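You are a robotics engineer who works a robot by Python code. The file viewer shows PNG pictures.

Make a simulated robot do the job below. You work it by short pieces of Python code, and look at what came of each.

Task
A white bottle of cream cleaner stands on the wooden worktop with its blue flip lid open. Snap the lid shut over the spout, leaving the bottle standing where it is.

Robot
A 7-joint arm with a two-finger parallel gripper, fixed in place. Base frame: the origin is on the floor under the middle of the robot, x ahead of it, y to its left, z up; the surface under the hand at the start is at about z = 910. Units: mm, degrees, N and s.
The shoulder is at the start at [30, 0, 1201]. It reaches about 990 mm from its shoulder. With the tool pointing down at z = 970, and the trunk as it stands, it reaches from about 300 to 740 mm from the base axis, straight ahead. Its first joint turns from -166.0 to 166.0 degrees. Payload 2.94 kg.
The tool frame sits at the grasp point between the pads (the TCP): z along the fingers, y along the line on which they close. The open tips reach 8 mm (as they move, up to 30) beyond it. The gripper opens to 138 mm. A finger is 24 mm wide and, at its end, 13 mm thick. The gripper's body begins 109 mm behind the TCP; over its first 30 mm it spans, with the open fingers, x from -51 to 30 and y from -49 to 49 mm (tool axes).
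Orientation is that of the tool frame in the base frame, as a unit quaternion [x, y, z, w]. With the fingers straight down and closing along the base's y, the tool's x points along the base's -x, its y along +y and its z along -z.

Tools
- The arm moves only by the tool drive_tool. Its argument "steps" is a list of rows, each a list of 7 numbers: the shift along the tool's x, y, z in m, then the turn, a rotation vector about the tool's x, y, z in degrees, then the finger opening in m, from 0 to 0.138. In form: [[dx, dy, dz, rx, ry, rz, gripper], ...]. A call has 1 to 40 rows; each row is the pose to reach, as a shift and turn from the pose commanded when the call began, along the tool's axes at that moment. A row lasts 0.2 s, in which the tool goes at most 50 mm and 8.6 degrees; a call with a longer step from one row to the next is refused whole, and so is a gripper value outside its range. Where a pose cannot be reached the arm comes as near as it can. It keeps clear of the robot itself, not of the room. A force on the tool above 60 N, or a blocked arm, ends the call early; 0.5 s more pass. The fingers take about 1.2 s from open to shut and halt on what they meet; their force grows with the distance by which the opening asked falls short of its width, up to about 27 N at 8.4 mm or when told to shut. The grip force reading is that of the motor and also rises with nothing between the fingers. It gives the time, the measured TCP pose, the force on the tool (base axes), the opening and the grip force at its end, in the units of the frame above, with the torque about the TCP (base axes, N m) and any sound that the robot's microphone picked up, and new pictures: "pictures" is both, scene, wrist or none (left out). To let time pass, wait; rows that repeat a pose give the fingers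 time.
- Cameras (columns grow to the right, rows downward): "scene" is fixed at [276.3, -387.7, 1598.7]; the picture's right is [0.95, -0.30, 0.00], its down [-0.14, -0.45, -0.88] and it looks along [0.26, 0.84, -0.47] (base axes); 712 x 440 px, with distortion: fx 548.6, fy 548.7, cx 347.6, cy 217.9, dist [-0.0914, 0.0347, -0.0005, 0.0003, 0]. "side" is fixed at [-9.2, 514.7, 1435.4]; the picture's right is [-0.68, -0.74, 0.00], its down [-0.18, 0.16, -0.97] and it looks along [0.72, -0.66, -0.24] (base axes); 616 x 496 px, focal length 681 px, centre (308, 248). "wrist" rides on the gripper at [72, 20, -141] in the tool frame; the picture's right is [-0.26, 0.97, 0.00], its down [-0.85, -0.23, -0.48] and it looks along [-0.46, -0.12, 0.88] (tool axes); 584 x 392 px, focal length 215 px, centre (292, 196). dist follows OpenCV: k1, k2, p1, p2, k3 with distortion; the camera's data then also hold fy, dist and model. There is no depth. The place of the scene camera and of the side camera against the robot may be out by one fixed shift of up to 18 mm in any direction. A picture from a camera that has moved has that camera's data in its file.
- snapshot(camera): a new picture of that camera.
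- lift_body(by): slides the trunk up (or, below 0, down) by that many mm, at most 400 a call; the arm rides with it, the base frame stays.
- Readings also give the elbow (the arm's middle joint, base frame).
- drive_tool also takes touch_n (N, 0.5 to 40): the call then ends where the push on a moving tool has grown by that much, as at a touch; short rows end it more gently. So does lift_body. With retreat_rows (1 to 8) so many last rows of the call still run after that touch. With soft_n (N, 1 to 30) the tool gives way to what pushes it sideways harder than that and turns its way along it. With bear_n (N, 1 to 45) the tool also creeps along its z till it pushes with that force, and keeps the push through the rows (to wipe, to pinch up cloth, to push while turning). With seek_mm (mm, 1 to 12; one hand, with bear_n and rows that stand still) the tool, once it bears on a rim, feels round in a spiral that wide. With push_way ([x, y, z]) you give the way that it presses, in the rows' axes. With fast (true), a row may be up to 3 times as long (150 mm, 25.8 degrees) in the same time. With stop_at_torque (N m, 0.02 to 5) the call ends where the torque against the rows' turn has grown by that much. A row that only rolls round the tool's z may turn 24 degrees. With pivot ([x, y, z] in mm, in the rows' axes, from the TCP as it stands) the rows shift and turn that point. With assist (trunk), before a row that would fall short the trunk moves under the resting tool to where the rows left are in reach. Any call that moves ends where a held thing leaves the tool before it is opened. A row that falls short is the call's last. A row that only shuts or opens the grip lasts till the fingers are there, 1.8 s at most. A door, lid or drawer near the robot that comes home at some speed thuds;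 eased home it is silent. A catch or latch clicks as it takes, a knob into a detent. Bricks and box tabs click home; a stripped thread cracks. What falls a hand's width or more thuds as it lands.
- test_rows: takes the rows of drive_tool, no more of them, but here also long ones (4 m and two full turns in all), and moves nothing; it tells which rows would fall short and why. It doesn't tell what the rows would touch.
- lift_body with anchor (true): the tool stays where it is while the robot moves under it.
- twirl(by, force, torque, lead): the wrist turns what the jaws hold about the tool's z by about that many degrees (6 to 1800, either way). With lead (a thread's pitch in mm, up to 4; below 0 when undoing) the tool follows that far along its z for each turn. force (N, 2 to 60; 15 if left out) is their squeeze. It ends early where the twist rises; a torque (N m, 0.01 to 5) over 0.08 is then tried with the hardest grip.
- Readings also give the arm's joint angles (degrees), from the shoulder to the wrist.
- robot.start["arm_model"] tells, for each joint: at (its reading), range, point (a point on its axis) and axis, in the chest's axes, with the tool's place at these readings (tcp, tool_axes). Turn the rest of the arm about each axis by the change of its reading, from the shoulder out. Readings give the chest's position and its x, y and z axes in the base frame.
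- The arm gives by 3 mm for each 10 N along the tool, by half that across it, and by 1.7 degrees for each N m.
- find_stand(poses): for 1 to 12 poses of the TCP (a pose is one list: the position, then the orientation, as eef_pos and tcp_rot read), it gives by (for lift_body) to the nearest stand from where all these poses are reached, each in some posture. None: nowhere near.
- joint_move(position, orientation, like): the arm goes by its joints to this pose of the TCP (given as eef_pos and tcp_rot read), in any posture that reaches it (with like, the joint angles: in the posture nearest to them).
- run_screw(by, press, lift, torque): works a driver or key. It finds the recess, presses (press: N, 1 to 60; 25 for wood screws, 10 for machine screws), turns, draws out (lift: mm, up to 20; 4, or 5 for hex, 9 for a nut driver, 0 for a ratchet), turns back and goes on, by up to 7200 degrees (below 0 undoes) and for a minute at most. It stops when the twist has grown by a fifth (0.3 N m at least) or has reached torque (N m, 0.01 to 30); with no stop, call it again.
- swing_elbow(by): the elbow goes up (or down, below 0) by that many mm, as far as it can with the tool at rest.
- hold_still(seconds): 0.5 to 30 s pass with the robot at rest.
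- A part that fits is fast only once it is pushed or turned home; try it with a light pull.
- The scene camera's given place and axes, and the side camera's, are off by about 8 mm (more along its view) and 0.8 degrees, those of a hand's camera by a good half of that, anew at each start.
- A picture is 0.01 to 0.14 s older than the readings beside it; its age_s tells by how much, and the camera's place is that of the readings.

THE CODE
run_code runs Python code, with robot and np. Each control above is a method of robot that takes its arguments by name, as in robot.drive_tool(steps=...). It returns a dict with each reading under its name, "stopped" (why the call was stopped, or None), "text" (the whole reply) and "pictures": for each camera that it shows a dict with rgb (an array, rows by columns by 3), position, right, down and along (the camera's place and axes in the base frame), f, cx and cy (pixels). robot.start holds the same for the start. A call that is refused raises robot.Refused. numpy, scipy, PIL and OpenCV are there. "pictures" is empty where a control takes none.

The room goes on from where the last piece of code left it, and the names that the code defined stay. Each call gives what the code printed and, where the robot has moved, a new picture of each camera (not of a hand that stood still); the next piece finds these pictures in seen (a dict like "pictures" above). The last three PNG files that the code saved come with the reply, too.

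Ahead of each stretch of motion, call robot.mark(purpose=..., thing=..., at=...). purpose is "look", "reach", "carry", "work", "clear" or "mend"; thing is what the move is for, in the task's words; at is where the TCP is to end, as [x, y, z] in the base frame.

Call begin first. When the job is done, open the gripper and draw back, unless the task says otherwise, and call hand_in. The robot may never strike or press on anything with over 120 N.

Request:
begin()

```text
The code runs in /workdir/runs/start0.
t: 0.0
eef_pos: [423.8, 88.5, 1352.2]
tcp_rot: [0.0, 1.0, 0.0, 0.0]
ft_force: [1.3, -0.3, -0.9]
ft_torque: [-0.02, 0.01, 0.02]
gripper_width: 138.1
grasp_force: 0.1
joint angles: [-19.5, 3.8, -7.4, 80.9, 0.5, 95.3, 12.1]
elbow: [84.3, 13.9, 1558.3]
trunk travel left (down, up): [-421.0, 33.0]
chest position: [-1.0, -0.2, 1202.1]
chest axes: [[1.0, 0.0, 0.0], [0.0, 1.0, 0.0], [0.0, 0.0, 1.0]]
at 0 s; pictures: scene, wrist, side
```

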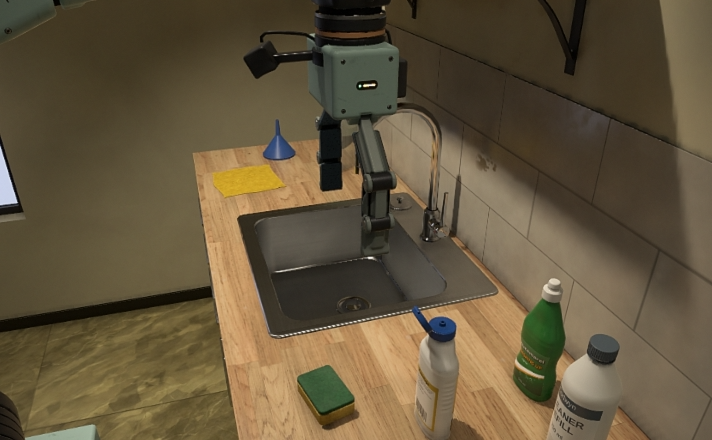

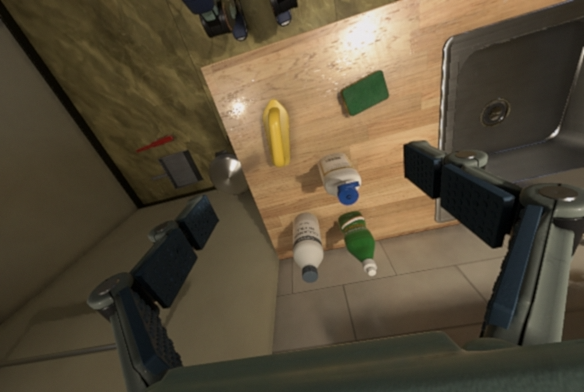

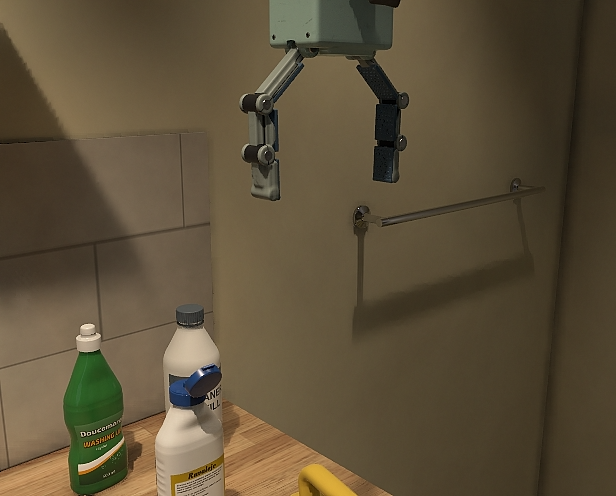

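```python
from PIL import Image
import cv2
print(robot.start.keys())
print(robot.start['arm_model'])
P=robot.start['pictures']
for k,v in P.items():
    print(k,{a:b for a,b in v.items() if a!='rgb'})
def crop(p,box,s,name):
    im=Image.fromarray(p['rgb']).crop(box)
    im=im.resize((im.width*s,im.height*s),Image.BICUBIC); im.save(name)
crop(P['scene'],(400,295,480,365),12,'a.png')
crop(P['side'],(155,350,235,425),12,'b.png')
crop(P['wrist'],(310,145,380,215),12,'c.png')
```

```text
dict_keys(['stopped', 'text', 't', 'eef_pos', 'tcp_rot', 'ft_force', 'ft_torque', 'gripper_width', 'grasp_force', 'joint angles', 'elbow', 'trunk travel left (down, up)', 'chest position', 'chest axes', 'pictures', 'arm_model'])
{'at': [-19.5, 3.78, -7.41, 80.94, 0.49, 95.3, 12.14], 'range': [[-164.0, 164.0], [-84.0, 118.0], [-147.0, 147.0], [2.0, 147.0], [-164.0, 164.0], [-115.0, 115.0], [-172.0, 172.0]], 'point': [[30.0, 0.0, -140.0], [30.0, 0.0, 0.0], [36.7, 2.4, 107.8], [85.8, 15.1, 357.0], [191.6, 38.1, 401.4], [423.3, 88.0, 423.4], [423.3, 88.0, 353.4]], 'axis': [[0.0, 0.0, -1.0], [-0.3337, 0.9427, 0.0], [0.0622, 0.022, 0.9978], [-0.2096, 0.9778, -0.0085], [0.9734, 0.2095, 0.0925], [-0.2104, 0.9776, 0.0], [0.0001, 0.0, -1.0]], 'slides': [False, False, False, False, False, False, False], 'tcp': [423.3, 88.0, 151.4], 'tool_axes': [[-1.0, -0.0001, -0.0001], [-0.0001, 1.0, 0.0], [0.0001, 0.0, -1.0]]}
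scene {'position': array([ 276.3, -387.7, 1598.7]), 'right': array([ 0.9543, -0.299 ,  0.    ]), 'down': array([-0.1408, -0.4493, -0.8822]), 'along': array([ 0.2638,  0.8418, -0.4709]), 'f': 548.6, 'cx': 347.6, 'cy': 217.9, 'fy': 548.7, 'dist': array([-0.0914,  0.0347, -0.0005,  0.0003,  0.    ]), 'model': 'radial', 'age_s': 0.018}
wrist {'position': array([ 352.1,  106.7, 1493.1]), 'right': array([2.615e-01, 9.652e-01, 6.000e-04]), 'down': array([ 0.8483, -0.2302,  0.477 ]), 'along': array([ 0.4605, -0.1242, -0.879 ]), 'f': 215.3, 'cx': 292.0, 'cy': 196.0, 'age_s': 0.02}
side {'position': array([  -9.2,  514.7, 1435.4]), 'right': array([-0.6752, -0.7376,  0.    ]), 'down': array([-0.1755,  0.1607, -0.9713]), 'along': array([ 0.7164, -0.6558, -0.238 ]), 'f': 681.4, 'cx': 308.0, 'cy': 248.0, 'age_s': 0.031}
at 0 s; pictures: a.png, b.png, c.png
```

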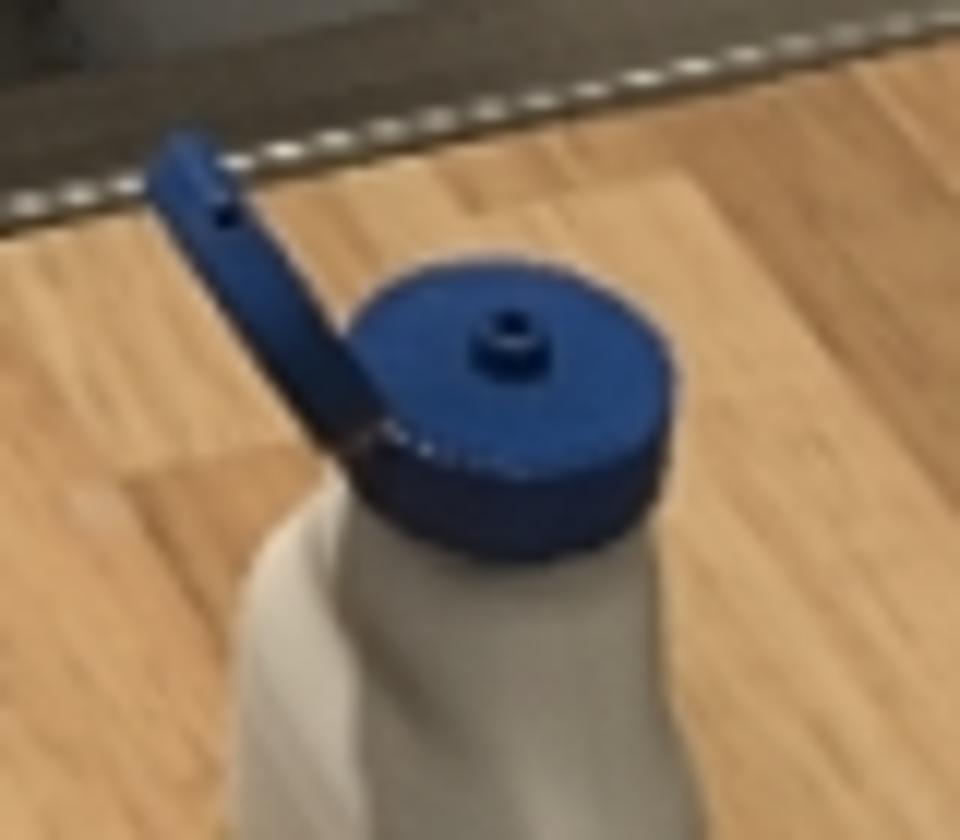

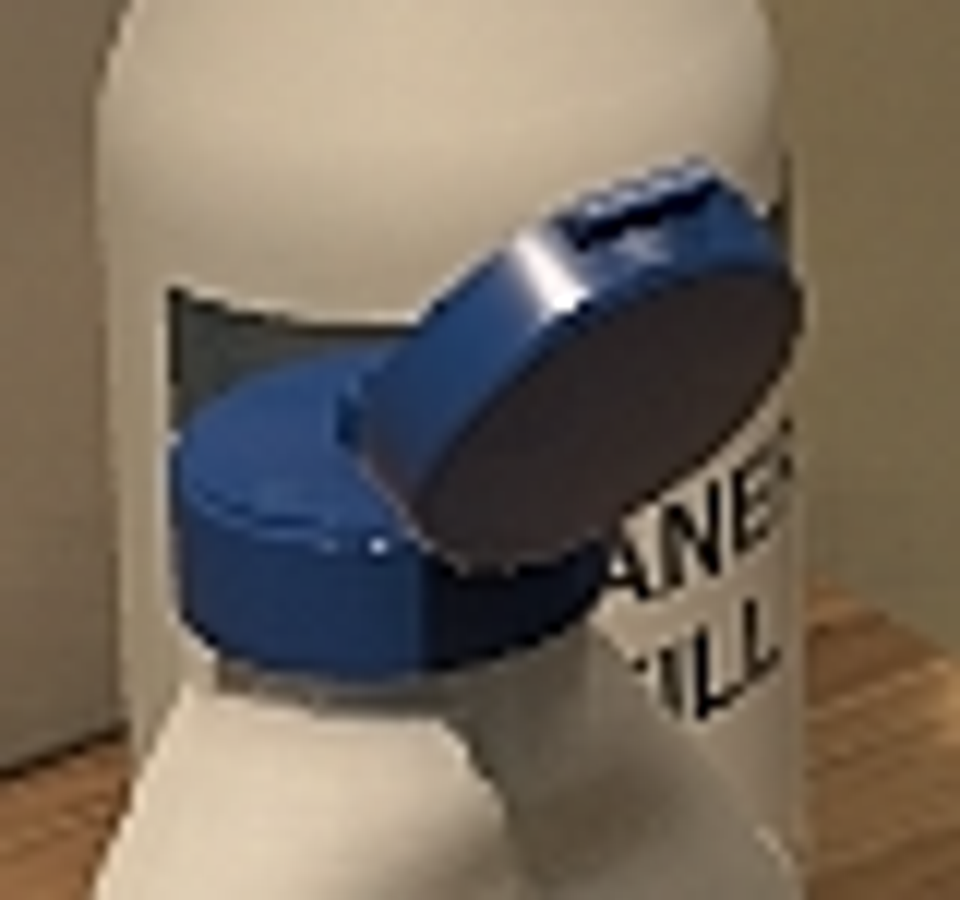

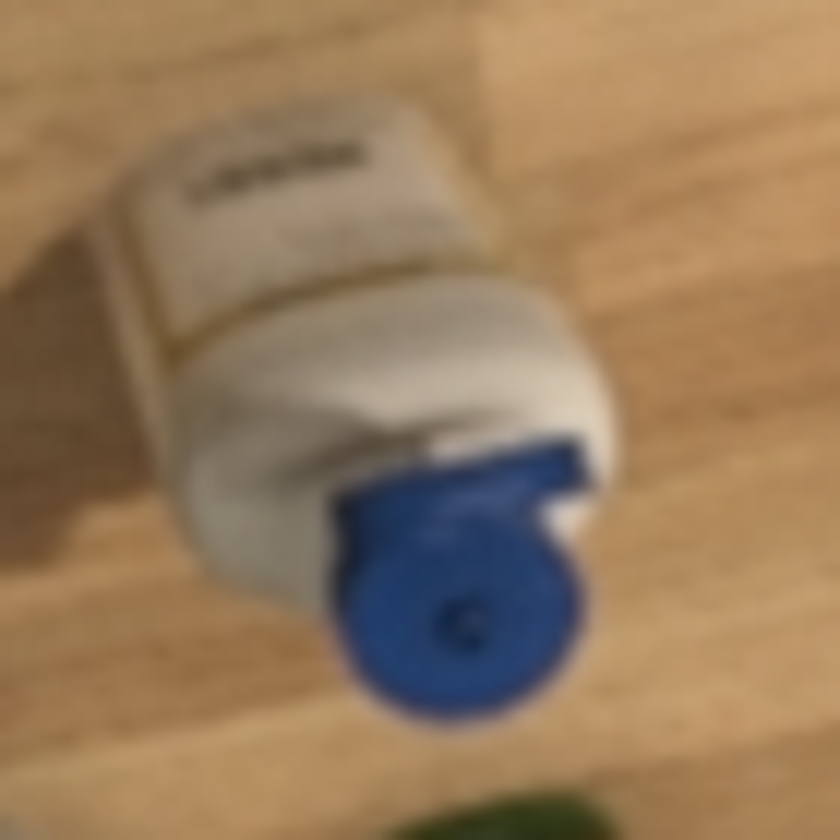

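```python
from scipy.spatial.transform import Rotation as Rot
from scipy.optimize import least_squares
def proj(p,X):
    X=np.atleast_2d(np.array(X,float))-p['position']
    z=X@p['along']; x=X@p['right']/z; y=X@p['down']/z
    if 'dist' in p:
        k1,k2,p1,p2,k3=p['dist']; r2=x*x+y*y; g=1+k1*r2+k2*r2**2+k3*r2**3
        x,y=x*g+2*p1*x*y+p2*(r2+2*x*x), y*g+p1*(r2+2*y*y)+2*p2*x*y
    return np.c_[p['cx']+p['f']*x,p['cy']+p.get('fy',p['f'])*y]
def ray(p,uv):
    x=(uv[0]-p['cx'])/p['f']; y=(uv[1]-p['cy'])/p.get('fy',p['f'])
    if 'dist' in p:
        x,y=cv2.undistortPoints(np.array([[[x,y]]],float),np.eye(3),p['dist'])[0,0]
    d=p['along']+x*p['right']+y*p['down']; return p['position'],d/np.linalg.norm(d)
def tri(obs):
    A=np.zeros((3,3));b=np.zeros(3);rs=[ray(p,uv) for p,uv in obs]
    for o,d in rs:
        M=np.eye(3)-np.outer(d,d);A+=M;b+=M@o
    X=np.linalg.solve(A,b)
    return X.round(1),[round(float(np.linalg.norm(np.cross(X-o,d))),1) for o,d in rs]
def onz(p,uv,z):
    o,d=ray(p,uv);return o+d*(z-o[2])/d[2]
sc=lambda x,y:(P['scene'],(400+x/12,295+y/12))
sd=lambda x,y:(P['side'],(155+x/12,350+y/12))
wr=lambda x,y:(P['wrist'],(310+x/12,145+y/12))
o=[sc(508,365),sd(392,445),wr(460,615)]
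print('cap top',tri(o),tri(o[:2]),tri(o[1:]),tri(o[::2]))
o=[sc(190,135),sd(640,190),wr(480,490)]
print('lid tip',tri(o),tri(o[:2]))
print('finger +y',tri([(P['scene'],(331,189)),(P['side'],(266,198))]))
print('finger -y',tri([(P['scene'],(376,253)),(P['side'],(386,182))]))
print('green top',tri([(P['scene'],(554,282)),(P['side'],(88,326)),(P['wrist'],(372,272))]))
print('grey top',tri([(P['scene'],(604,342)),(P['side'],(190,308)),(P['wrist'],(310,275))]))
crop(P['scene'],(230,0,450,270),4,'a.png')
crop(P['side'],(220,0,430,220),5,'b.png')
crop(P['wrist'],(0,0,584,392),2,'c.png')
```

```text
cap top (array([ 583.3,  154. , 1109.2]), [6.4, 5.2, 8.6]) (array([ 584. ,  147.5, 1109.2]), [2.5, 2.5]) (array([ 574.1,  158.8, 1120. ]), [3.4, 3.4]) (array([ 594. ,  165.4, 1090.5]), [0.9, 0.9])
lid tip (array([ 539.7,  155.3, 1149.6]), [5.2, 4.5, 7.3]) (array([ 541. ,  149.3, 1149.6]), [1.1, 1.1])
finger +y (array([ 429. ,  158.7, 1337.2]), [3.7, 3.7])
finger -y (array([ 428.4,    9.1, 1337.9]), [1.6, 1.6])
green top (array([ 781.7,  174.2, 1131. ]), [8.9, 5.3, 10.8])
grey top (array([ 761.3,   34.1, 1127.7]), [5.4, 4.5, 6.7])
at 0 s; pictures: a.png, b.png, c.png
```

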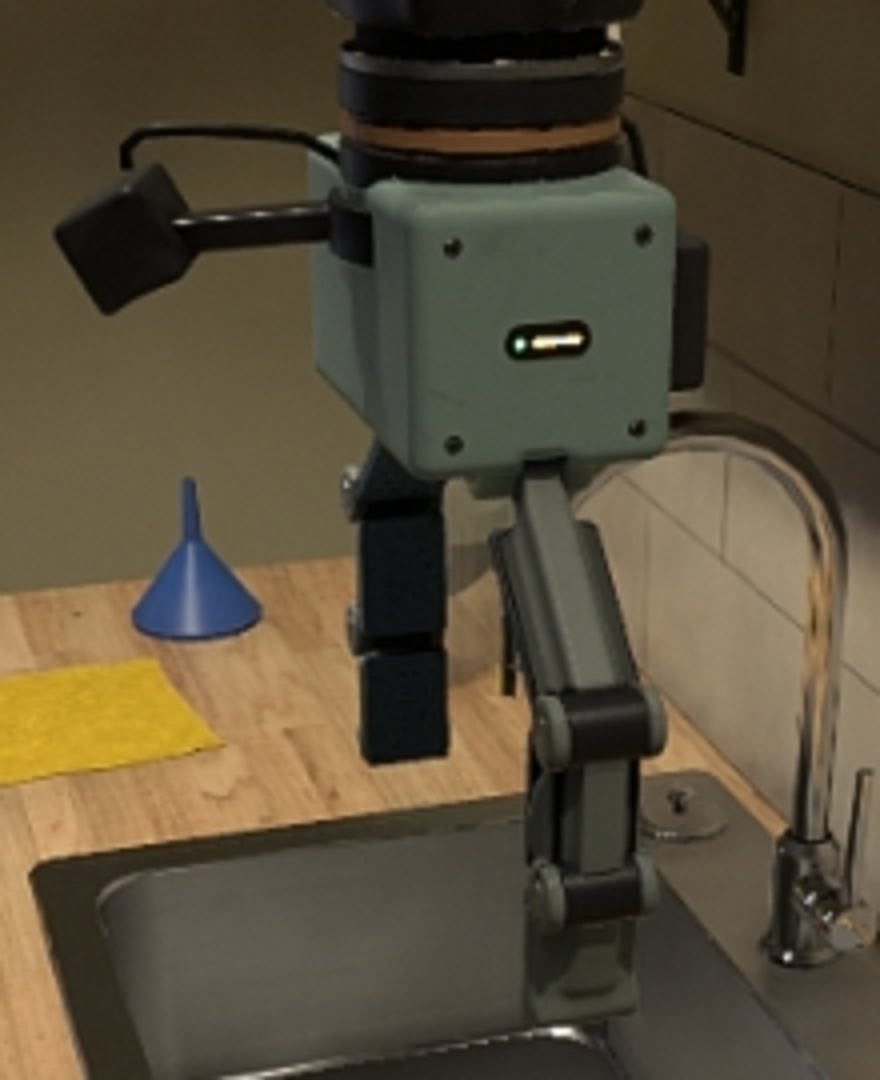

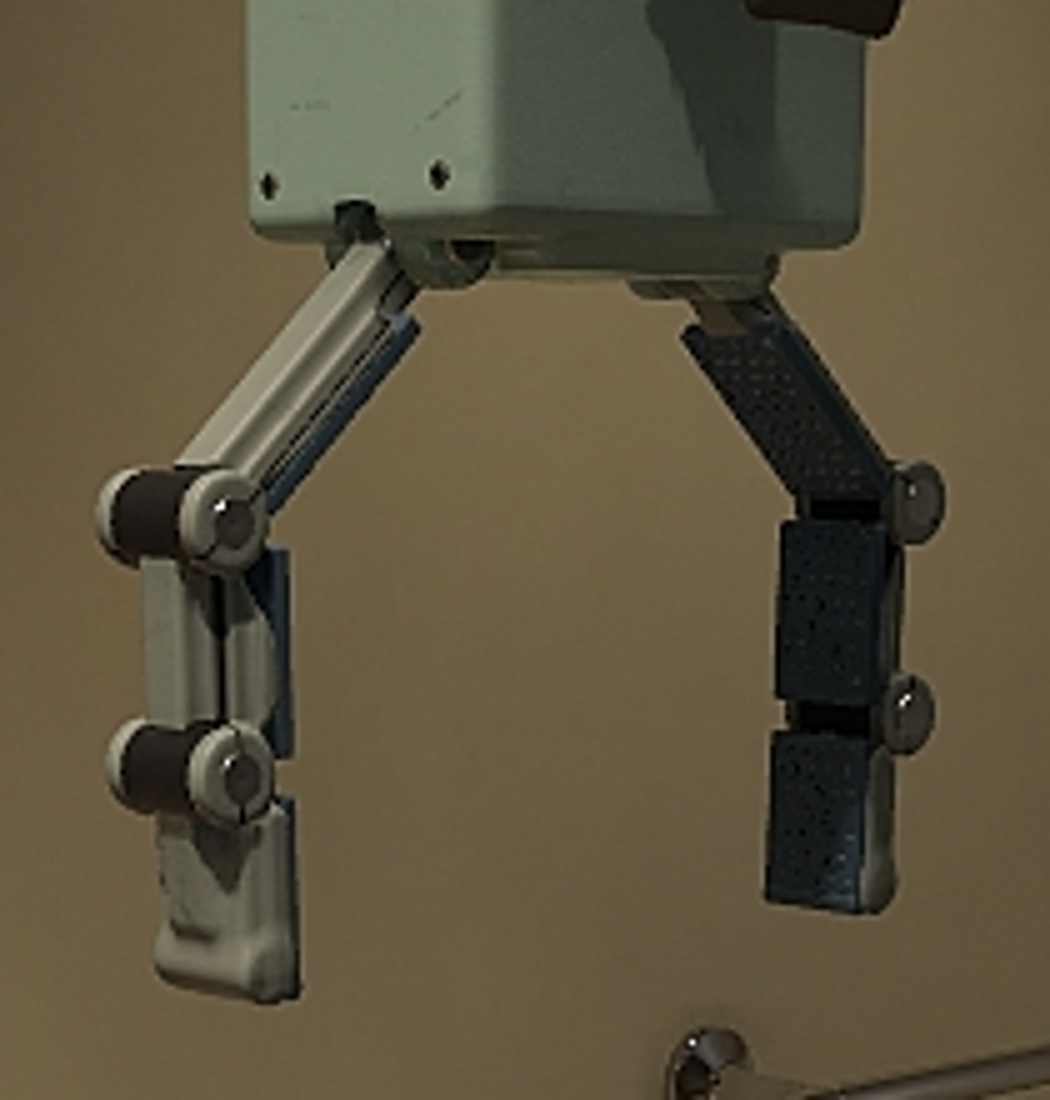

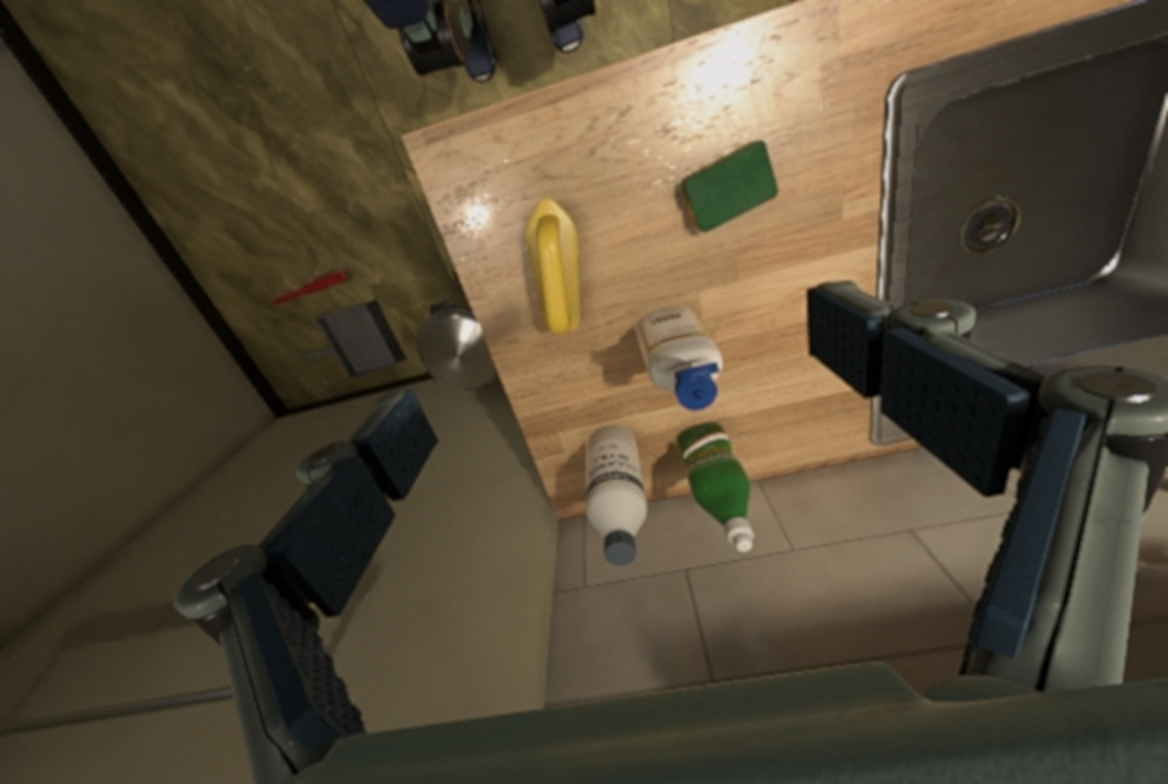

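```python
crop(P['scene'],(225,180,645,440),3,'a.png')
crop(P['wrist'],(270,20,584,300),4,'b.png')
crop(P['side'],(40,290,400,496),4,'c.png')
```

```text
at 0 s; pictures: a.png, b.png, c.png
```

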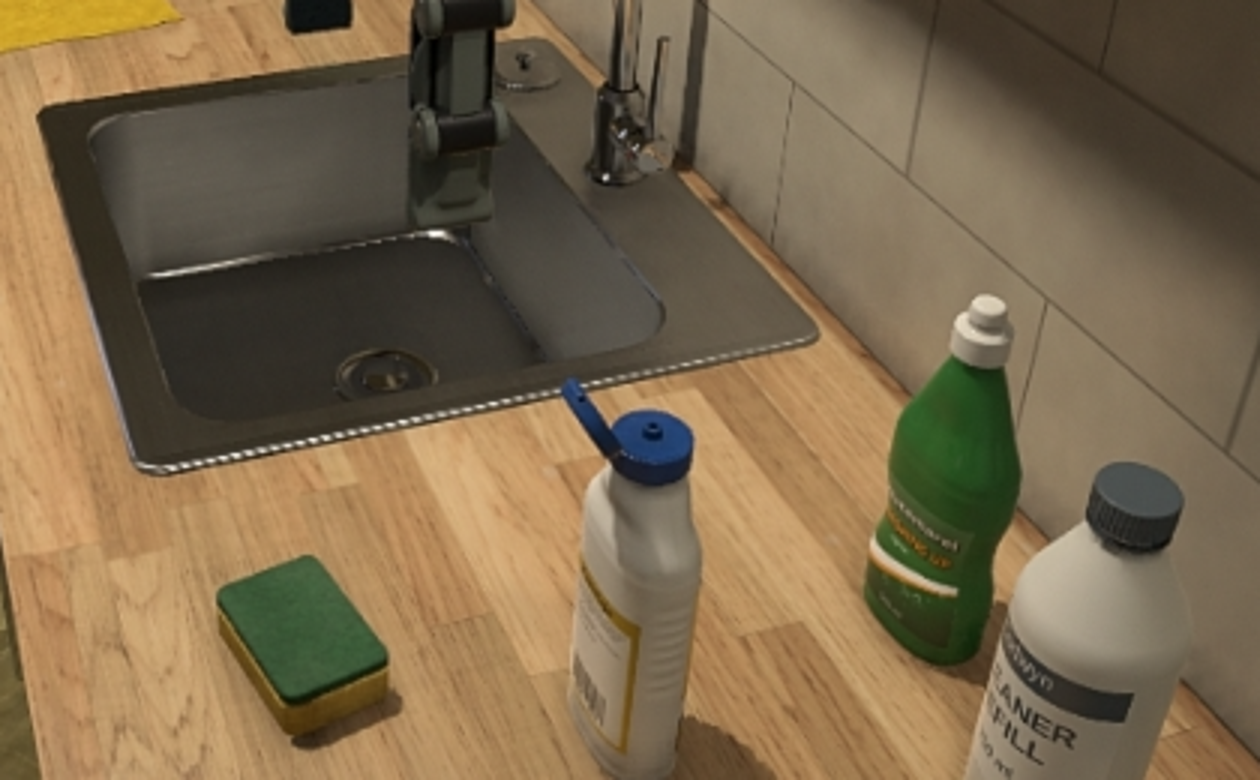

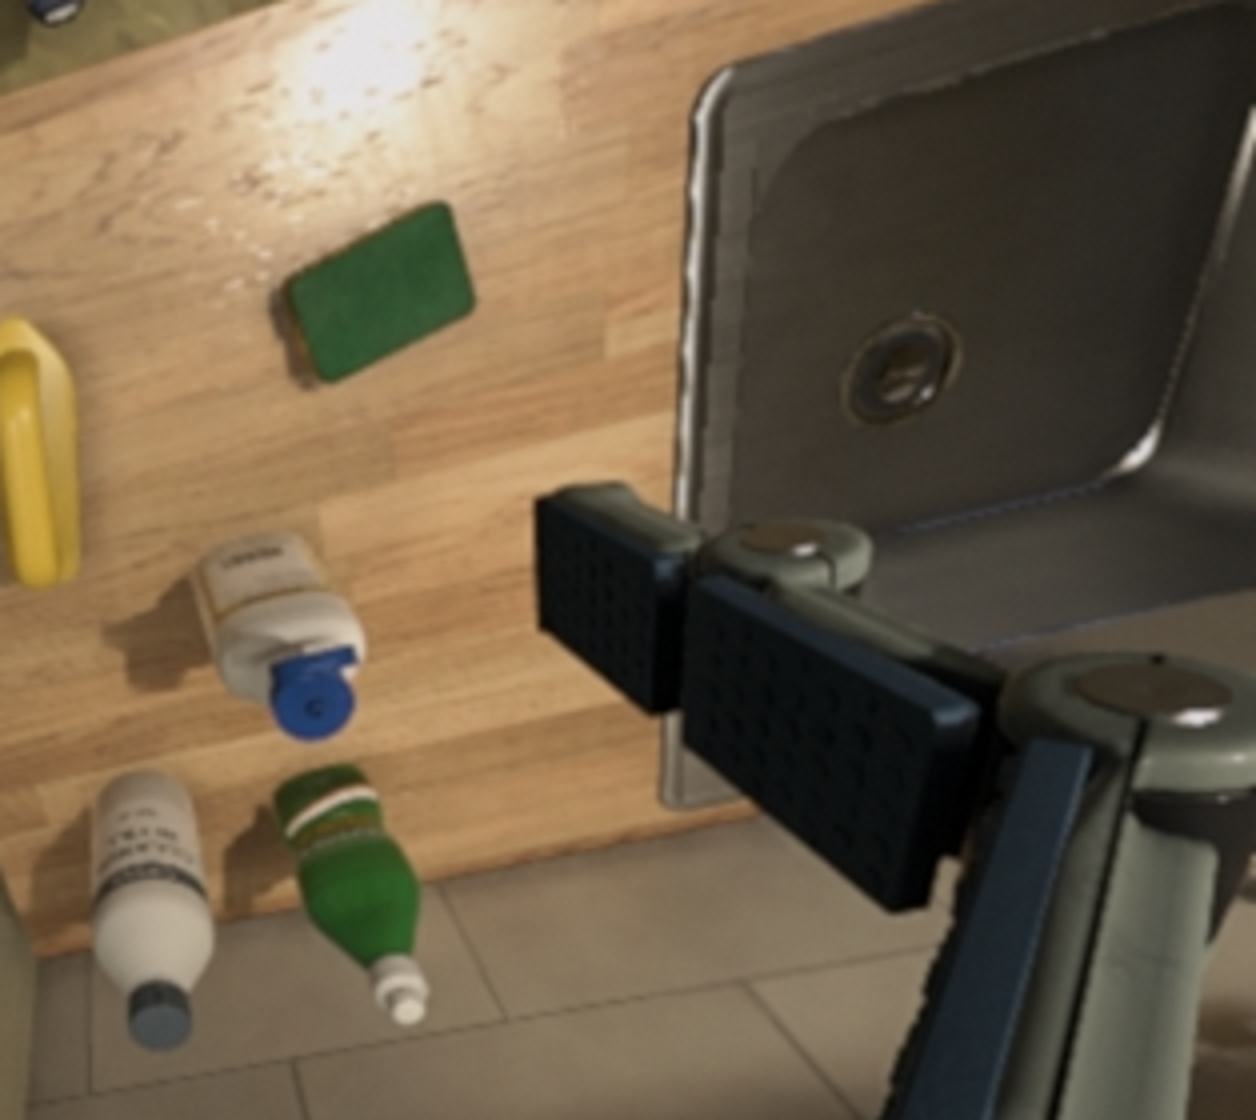

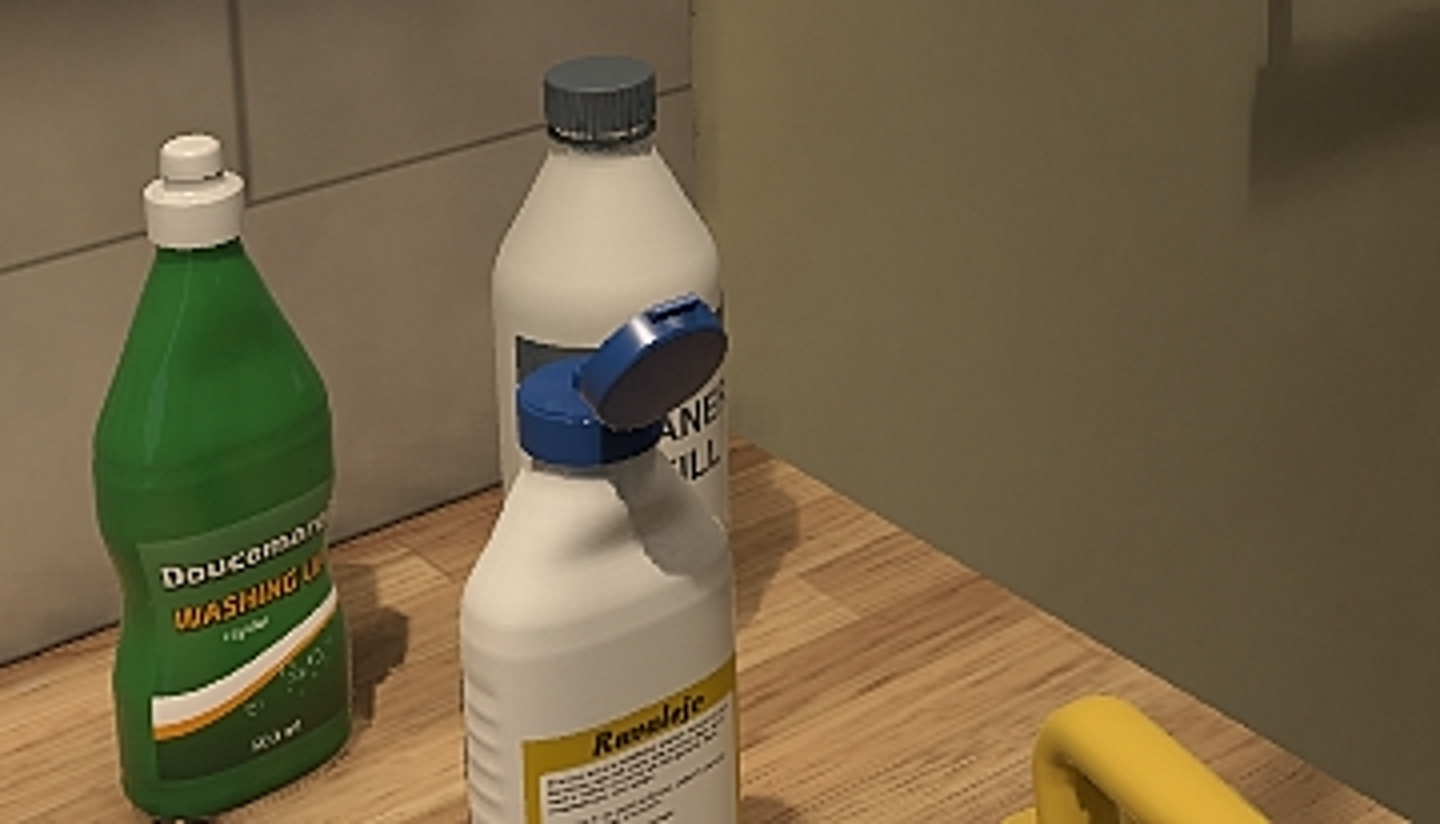

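```python
S=lambda x,y:('scene',(225+x/3,180+y/3))
W=lambda x,y:('wrist',(270+x/4,20+y/4))
D=lambda x,y:('side',(40+x/4,290+y/4))
free={
'cap':[('scene',sc(508,365)[1]),('side',sd(392,445)[1]),('wrist',wr(460,615)[1])],
'green':[S(989,303),W(407,1009),D(191,143)],
'grey':[S(1138,487),W(161,1026),D(600,72)],
'sponge':[S(302,627),W(381,291)],
'drain':[S(385,378),W(901,369)],
'tile1':[S(1046,301),W(504,1018)],
'tile2':[S(1228,448),W(295,1060),('side',(0,366))][:2],
'tile3':[S(907,174),W(748,982)],
'tile4':[W(92,1092),D(247,206)][:0],
'sinkA':[S(143,470),W(704,78)],
'sinkB':[S(818,338),W(666,806)],
}
free={k:v for k,v in free.items() if len(v)>1}
T0=np.array(robot.start['eef_pos'])
known=[ # (sx, y, cam, uv)
(-1,69,'scene',(321.5,191.25)),(1,69,'scene',(342,189.25)),
(1,-69,'side',(220+765/5,180)),(-1,-69,'side',(220+860/5,912/5)),(-1,69,'side',(280,997/5)),
(-1,69,'wrist',W(535,499)[1]),(1,69,'wrist',W(539,628)[1]),(-1,-69,'wrist',(205.5,195.5)),(1,-69,'wrist',(219,220)),
(-1,-80,'scene',(230+533/4,1023/4)),(1,-80,'scene',(230+634/4,1012/4)),
]
cams=['scene','side','wrist']
def adj(p,d):
    q=dict(p);R=Rot.from_rotvec(np.radians(d[3:])).as_matrix()
    q['position']=p['position']+d[:3]
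    for k in('right','down','along'):q[k]=R@p[k]
    return q
names=list(free)
x0=np.r_[np.zeros(18),11,8,np.concatenate([tri([(P[c],uv) for c,uv in free[n]])[0] for n in names])]
def res(x):
    C={c:adj(P[c],x[6*i:6*i+6]) for i,c in enumerate(cams)};r=[]
    for i,c in enumerate(cams):
        s=(8,.5) if c!='wrist' else (2.7,.3)
        r+=list(x[6*i:6*i+3]/s[0])+list(x[6*i+3:6*i+6]/s[1])
    r+=[(x[18]-11)/1,(x[19]-8)/.7]
    for sx,y,c,uv in known: r+=list((proj(C[c],T0+[sx*x[18],y,-x[19]])[0]-uv)/.8)
    for j,n in enumerate(names):
        X=x[20+3*j:23+3*j]
        for c,uv in free[n]: r+=list((proj(C[c],X)[0]-uv)/(1.2 if n[:4] in('sink','drai') else .5))
        if n[:4]=='sink': r.append((X[2]-911)/4)
    return np.array(r)
s=least_squares(res,x0,loss='soft_l1');x=s.x
np.set_printoptions(suppress=True,precision=2,linewidth=150)
print(x[:18].reshape(3,6),x[18:20]);print(res(x))
cov=np.linalg.inv(s.jac.T@s.jac)
for j,n in enumerate(names):print(n,x[20+3*j:23+3*j],np.sqrt(np.diag(cov))[20+3*j:23+3*j])
dC={c:x[6*i:6*i+6].copy() for i,c in enumerate(cams)}
C={c:adj(P[c],dC[c]) for c in cams}
cap0=x[20:23].copy()
```

```text
[[ -3.61  -8.16   9.85   0.44   0.02   0.27]
 [ -1.17  -3.4    5.06   0.1    0.23   0.18]
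 [  5.46  -7.34 -13.13  -0.27  -0.24  -0.22]] [11.65  7.99]
[-0.45 -1.02  1.23  0.88  0.05  0.55 -0.15 -0.43  0.63  0.2   0.47  0.36  2.02 -2.72 -4.86 -0.9  -0.81 -0.72  0.65 -0.01  1.01 -0.08 -0.22 -0.77
  0.36 -0.17 -0.66  0.15  0.26 -0.21 -0.1  -0.26 -0.3   0.08  0.02 -0.74  0.25  0.76  0.84  1.2  -0.89 -0.34  0.03 -0.08  0.05  0.06  0.    0.02
 -0.25  0.54  0.34  0.67  0.02 -0.06 -0.13 -0.07 -0.43  0.35 -0.11  0.19 -0.78  0.1   0.1   1.24 -0.1   0.03  0.02  0.12  0.15 -0.23 -0.11 -0.39
  0.11 -0.16 -0.09 -0.32  0.26 -0.47 -0.17 -0.67  0.18  1.14  0.62 -0.    0.6   0.13  0.28  0.29 -0.1   0.21]
cap [ 579.68  150.05 1115.5 ] [2.04 1.44 2.24]
green [ 777.85  170.29 1136.07] [3.82 1.94 2.92]
grey [ 758.25   31.51 1132.5 ] [3.69 1.88 2.83]
sponge [431.   249.23 941.91] [2.51 2.88 4.76]
drain [620.96 693.2  752.33] [ 8.26 17.53 17.37]
tile1 [ 889.3   248.01 1064.55] [5.97 3.39 4.56]
tile2 [ 895.04  103.11 1063.93] [5.66 2.8  4.25]
tile3 [ 897.74  406.87 1063.38] [6.99 5.22 5.46]
sinkA [375.95 436.44 913.4 ] [3.02 5.39 4.73]
sinkB [870.63 439.21 911.83] [6.05 6.07 3.91]
at 0 s; pictures: none, as the robot has not moved
```

```python
for sx,y,c,uv in known:
    print(c,sx,y,np.array(uv),proj(P[c],T0+[sx*11.6,y,-8])[0])
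# outline fit of cap + lid
from scipy.spatial import ConvexHull
def model(m):
    cx,cy,cz,R,H,t,psi,th,ho,hz=m
    u=np.array([np.cos(np.radians(psi)),np.sin(np.radians(psi)),0]);v=np.array([-u[1],u[0],0]);w=np.array([0,0,1.])
    a=np.linspace(0,2*np.pi,90,endpoint=False);c=np.array([cx,cy,cz])
    ring=np.outer(np.cos(a),u)*R+np.outer(np.sin(a),v)*R
    cap=np.r_[c+ring,c+ring-H*w]
    h=c-(R+ho)*u+hz*w
    Rm=Rot.from_rotvec(-v*np.radians(th)).as_matrix()
    lid=(np.r_[c+ring,c+ring+t*w]-h)@Rm.T+h
    return cap,lid,h
def sdist(pts,q):
    e=ConvexHull(pts).equations; return (np.array(q)@e[:,:2].T+e[:,2]).max(1)
ol={
('scene',0):[sc(*p)[1] for p in[(352,330),(400,282),(490,256),(580,272),(650,320),(678,385),(665,480),(610,540),(530,563),(440,548),(375,505)]],
('scene',1):[sc(*p)[1] for p in[(146,185),(190,262),(250,350),(320,440),(345,335),(300,270),(250,200),(165,148)]],
('side',0):[sd(*p)[1] for p in[(170,470),(174,580),(215,645),(300,675),(400,682),(500,660),(590,605),(200,410),(270,368),(350,345)]],
('side',1):[sd(*p)[1] for p in[(362,420),(400,345),(470,270),(540,222),(760,215),(803,295),(780,370),(720,445),(640,510),(560,555),(480,570),(420,535)]],
('wrist',0):[wr(*p)[1] for p in[(333,600),(360,678),(450,724),(540,690),(585,600)]],
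('wrist',1):[wr(*p)[1] for p in[(335,495),(420,468),(500,452),(583,438),(592,485)]],
}
def r2(m):
    cap,lid,h=model(m);r=[]
    for (c,k),q in ol.items(): r+=list(sdist(proj(C[c],(cap,lid)[k]),q))
    return np.r_[r,(m[8]-1)/3,m[9]/3]
s2=least_squares(r2,np.r_[cap0,20,14,8,0,125,1,0],diff_step=None,x_scale=1.0);m=s2.x;print(m,np.abs(s2.fun).mean(),model(m)[2])
def over(p,box,s,name,sets):
    im=np.array(Image.fromarray(p['rgb']).crop(box).resize(((box[2]-box[0])*s,(box[3]-box[1])*s),Image.BICUBIC))
    for pts,col in sets:
        for u,v in proj(p,pts): cv2.circle(im,(int((u-box[0])*s),int((v-box[1])*s)),2,col,-1)
    Image.fromarray(im).save(name)
cap,lid,h=model(m);sets=[(cap,(255,0,0)),(lid,(0,255,0))]
over(C['scene'],(400,295,480,365),10,'a.png',sets);over(C['side'],(155,350,235,425),10,'b.png',sets);over(C['wrist'],(310,145,380,215),10,'c.png',sets)
```

```text
scene -1 69 [321.5  191.25] [317.87 182.59]
scene 1 69 [342.   189.25] [337.72 180.05]
side 1 -69 [373. 180.] [374.67 177.27]
side -1 -69 [392.  182.4] [392.85 179.74]
side -1 69 [280.  199.4] [282.28 195.75]
wrist -1 69 [403.75 144.75] [383.44 151.12]
wrist 1 69 [404.75 177.  ] [385.46 180.07]
wrist -1 -69 [205.5 195.5] [204.88 196.04]
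wrist 1 -69 [219 220] [217.31 219.57]
scene -1 -80 [363.25 255.75] [360.18 248.59]
scene 1 -80 [388.5 253. ] [384.53 244.58]
[ 580.38  150.31 1116.3    19.08   14.51    8.74   -0.55  117.98    1.99    1.1 ] 0.2350387034335024 [ 559.3   150.51 1117.39]
at 0 s; pictures: a.png, b.png, c.png
```

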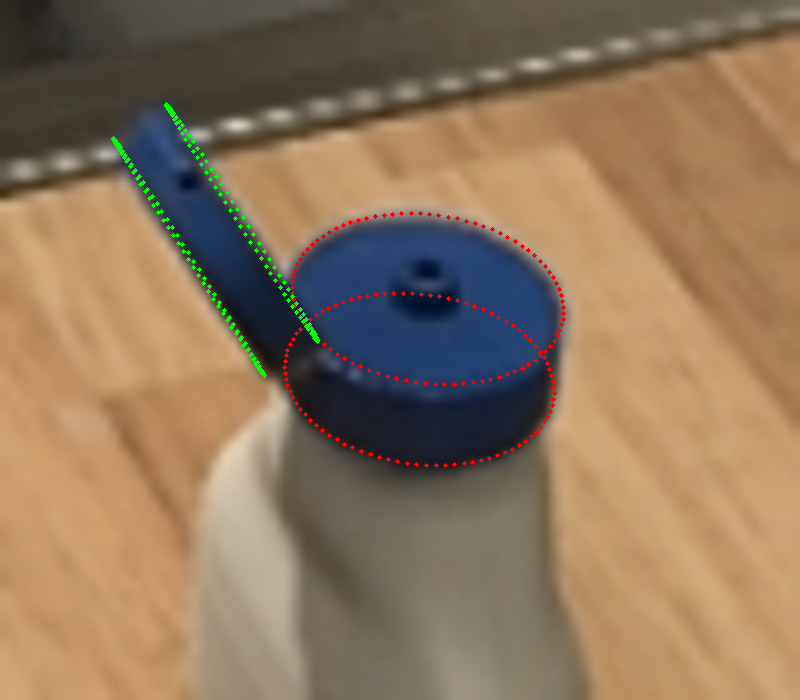

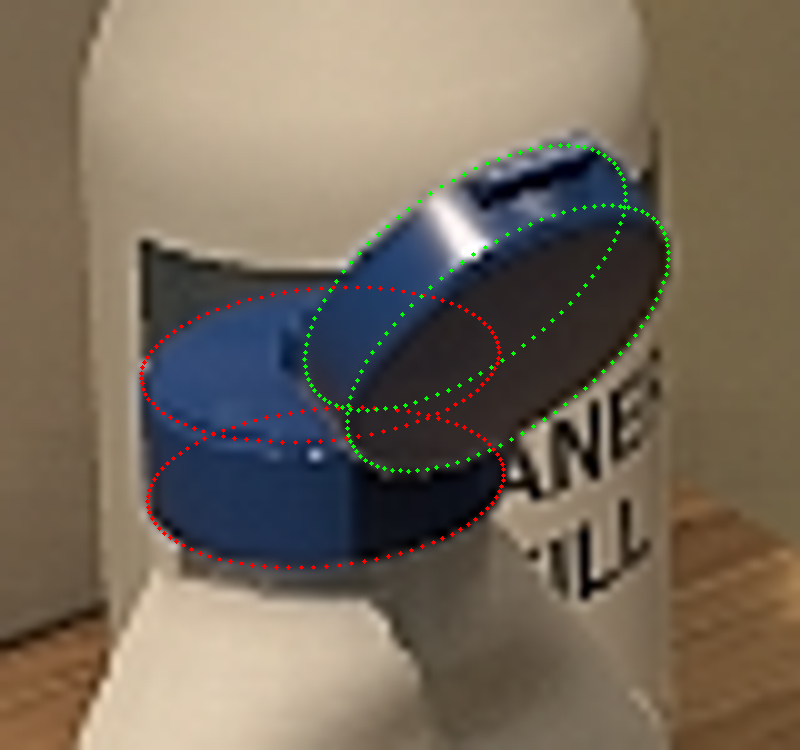

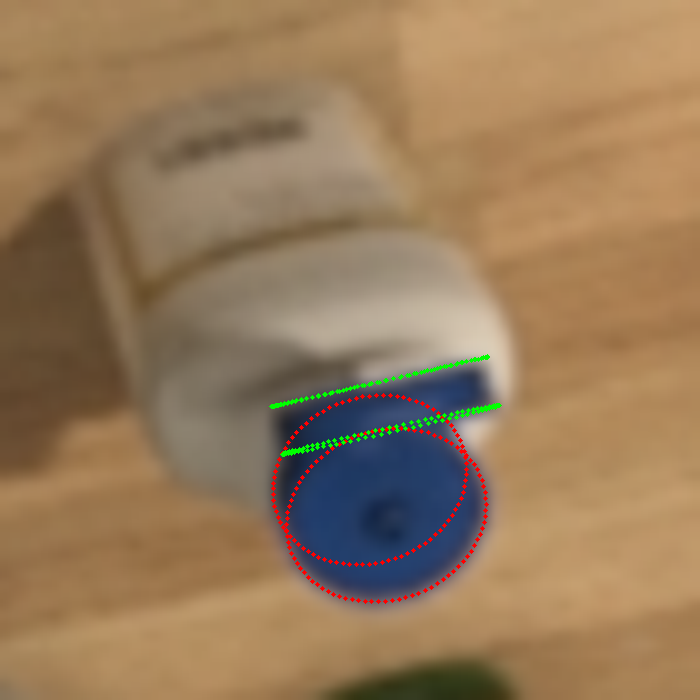

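```python
Rt=np.diag([-1.,1,-1])
def rows(frm,pts,g):
    g=np.broadcast_to(g,len(pts))
    return [[*map(float,Rt.T@(np.array(p)-frm)/1000),0,0,0,float(gi)] for p,gi in zip(pts,g)]
def ease(n):
    s=np.arange(1,n+1)/n; return s*s*(3-2*s)
pre=np.array([505,150.5,1170.])
st=rows(T0,[T0+(pre-T0)*s for s in ease(10)],0)
print(robot.test_rows(steps=st)['text'])
robot.mark(purpose='reach',thing='blue flip lid',at=pre.tolist())
r=robot.drive_tool(steps=st);print(r['text'])
cmd=pre.copy()
```

```text
every row is in reach
t: 2.4
eef_pos: [505.0, 150.8, 1170.1]
tcp_rot: [-0.001, 1.0, -0.001, -0.002]
ft_force: [0.9, 0.6, -0.1]
ft_torque: [0.01, -0.02, -0.01]
gripper_width: 0.0
grasp_force: 15.2
joint angles: [-21.3, 20.5, -4.9, 88.9, 1.8, 71.0, 16.2]
elbow: [176.8, 53.9, 1523.2]
joints allow a turn about the tool's z of: [200.0, -200.0]
trunk travel left (down, up): [-421.0, 33.0]
chest position: [-1.0, -0.2, 1202.1]
chest axes: [[1.0, 0.0, 0.0], [0.0, 1.0, 0.0], [0.0, 0.0, 1.0]]
at 2 s; pictures: scene, wrist, side
```

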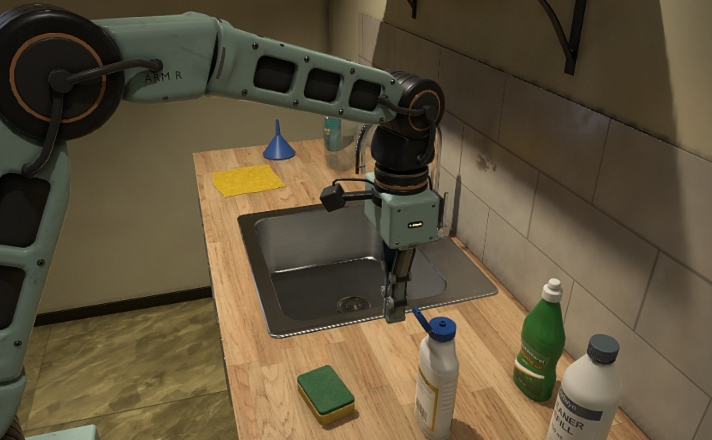

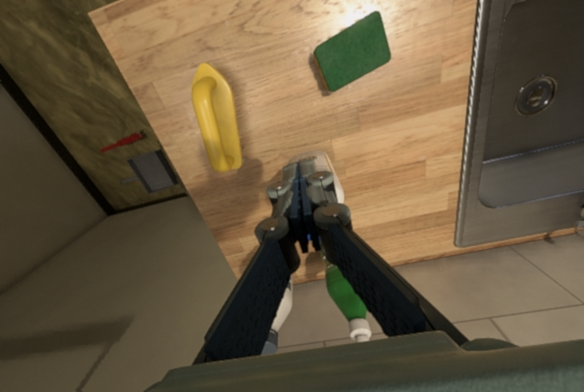

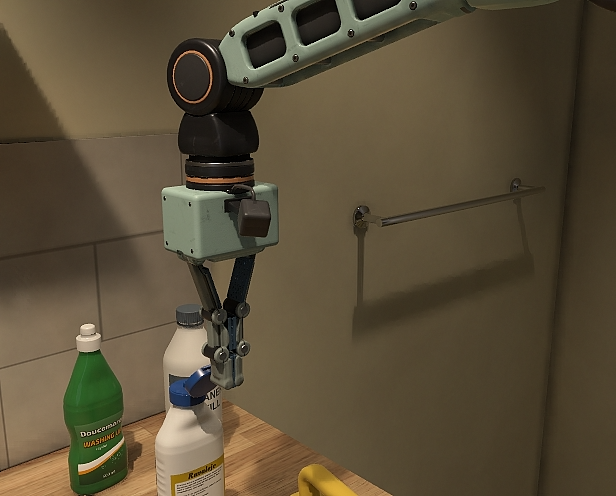

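```python
def cam(c): return adj(seen[c],dC[c])
def tipbox(T,L=30,a=12,b=13):
    s=np.linspace(-1,1,25);o=np.ones(25)
    e=np.r_[np.c_[s*a,o*b],np.c_[s*a,-o*b],np.c_[o*a,s*b],np.c_[-o*a,s*b]]
    return np.array(T)+np.c_[e,-L*np.ones(100)]
sets=[(cap,(255,0,0)),(lid,(0,255,0)),(tipbox(r['eef_pos']),(255,255,0))]
over(cam('scene'),(370,270,470,360),10,'a.png',sets);over(cam('side'),(160,320,260,420),10,'b.png',sets);crop(seen['wrist'],(250,140,370,270),7,'c.png')
```

```text
at 2 s; pictures: a.png, b.png, c.png
```

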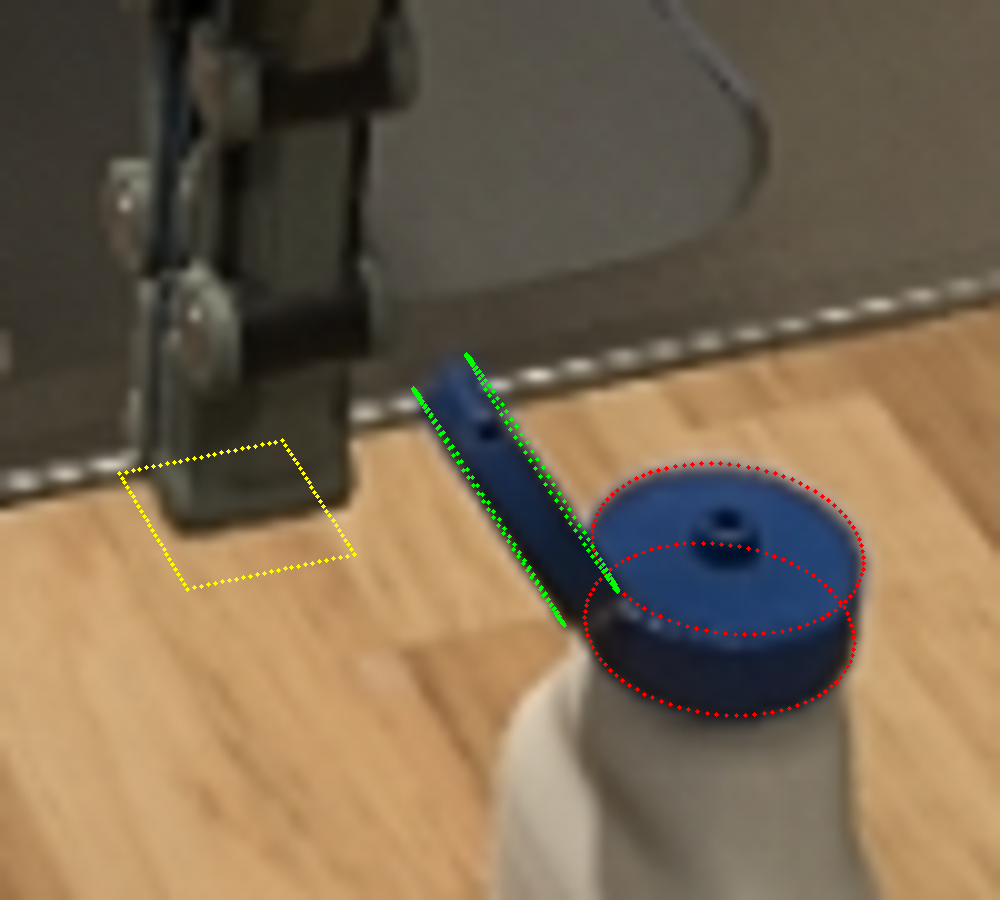

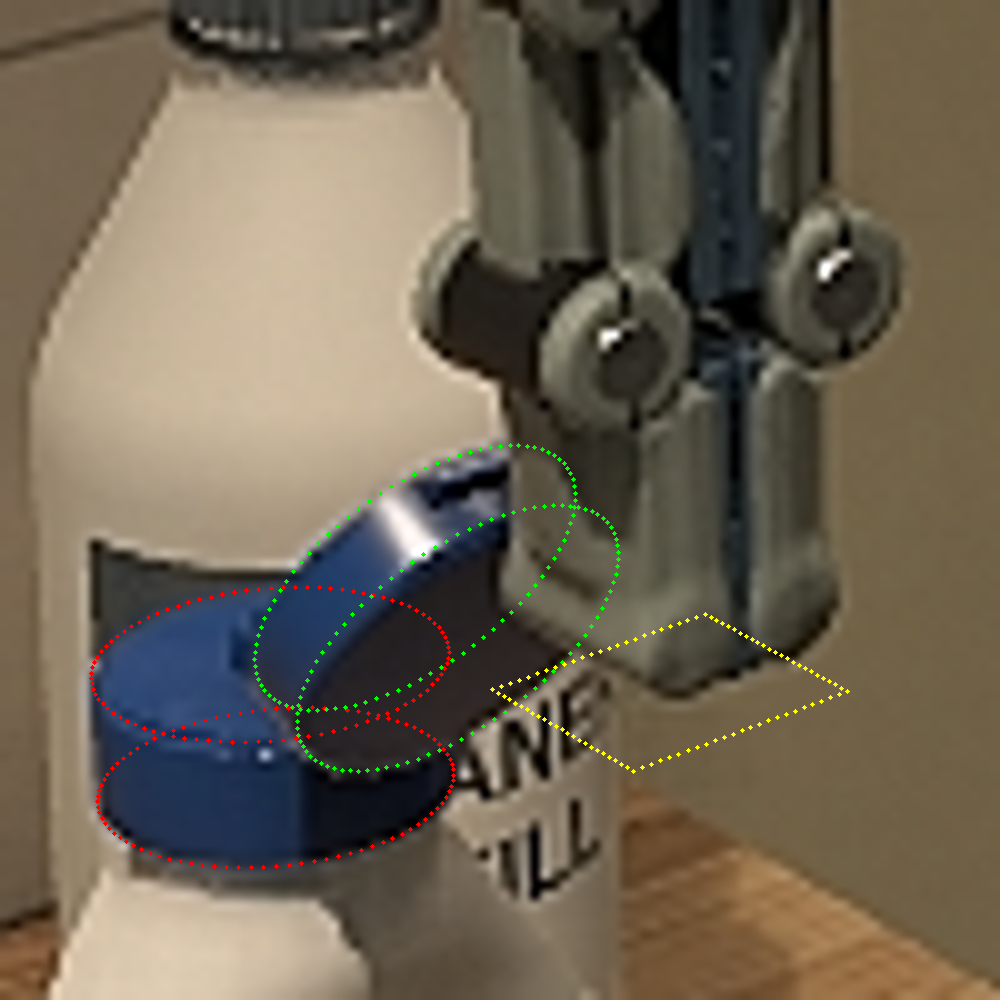

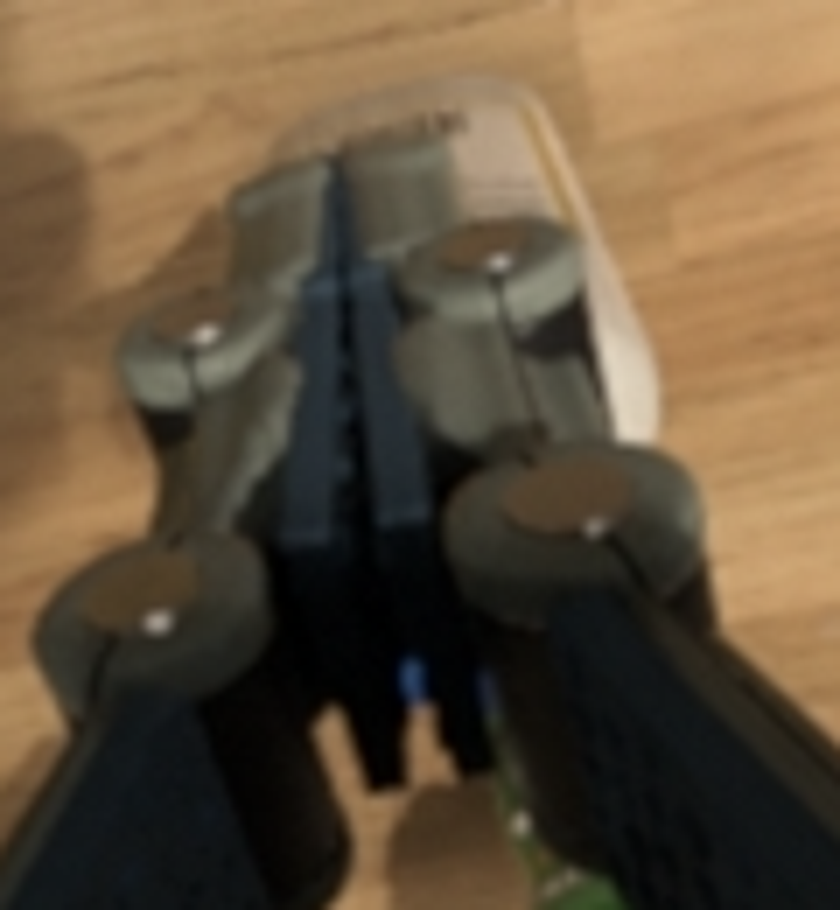

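```python
s_=lambda x,y:(cam('scene'),(370+x/10,270+y/10));d_=lambda x,y:(cam('side'),(160+x/10,320+y/10))
print('knuckle +y',tri([s_(120,218),d_(630,355)]))
print('knuckle -y',tri([s_(190,333),d_(845,280)]))
print('tip mid back',tri([s_(150,478),d_(742,672)]))
sets=[(tipbox(r['eef_pos'],22,11.5,10),(255,255,0))]
over(cam('scene'),(370,270,470,360),10,'a.png',sets);over(cam('side'),(160,320,260,420),10,'b.png',sets)
```

```text
knuckle +y (array([ 491.8,  163.4, 1183.5]), [0.2, 0.2])
knuckle -y (array([ 492. ,  137.3, 1183.5]), [0.6, 0.6])
tip mid back (array([ 492.3,  151.7, 1147.5]), [0.8, 0.8])
at 2 s; pictures: a.png, b.png
```

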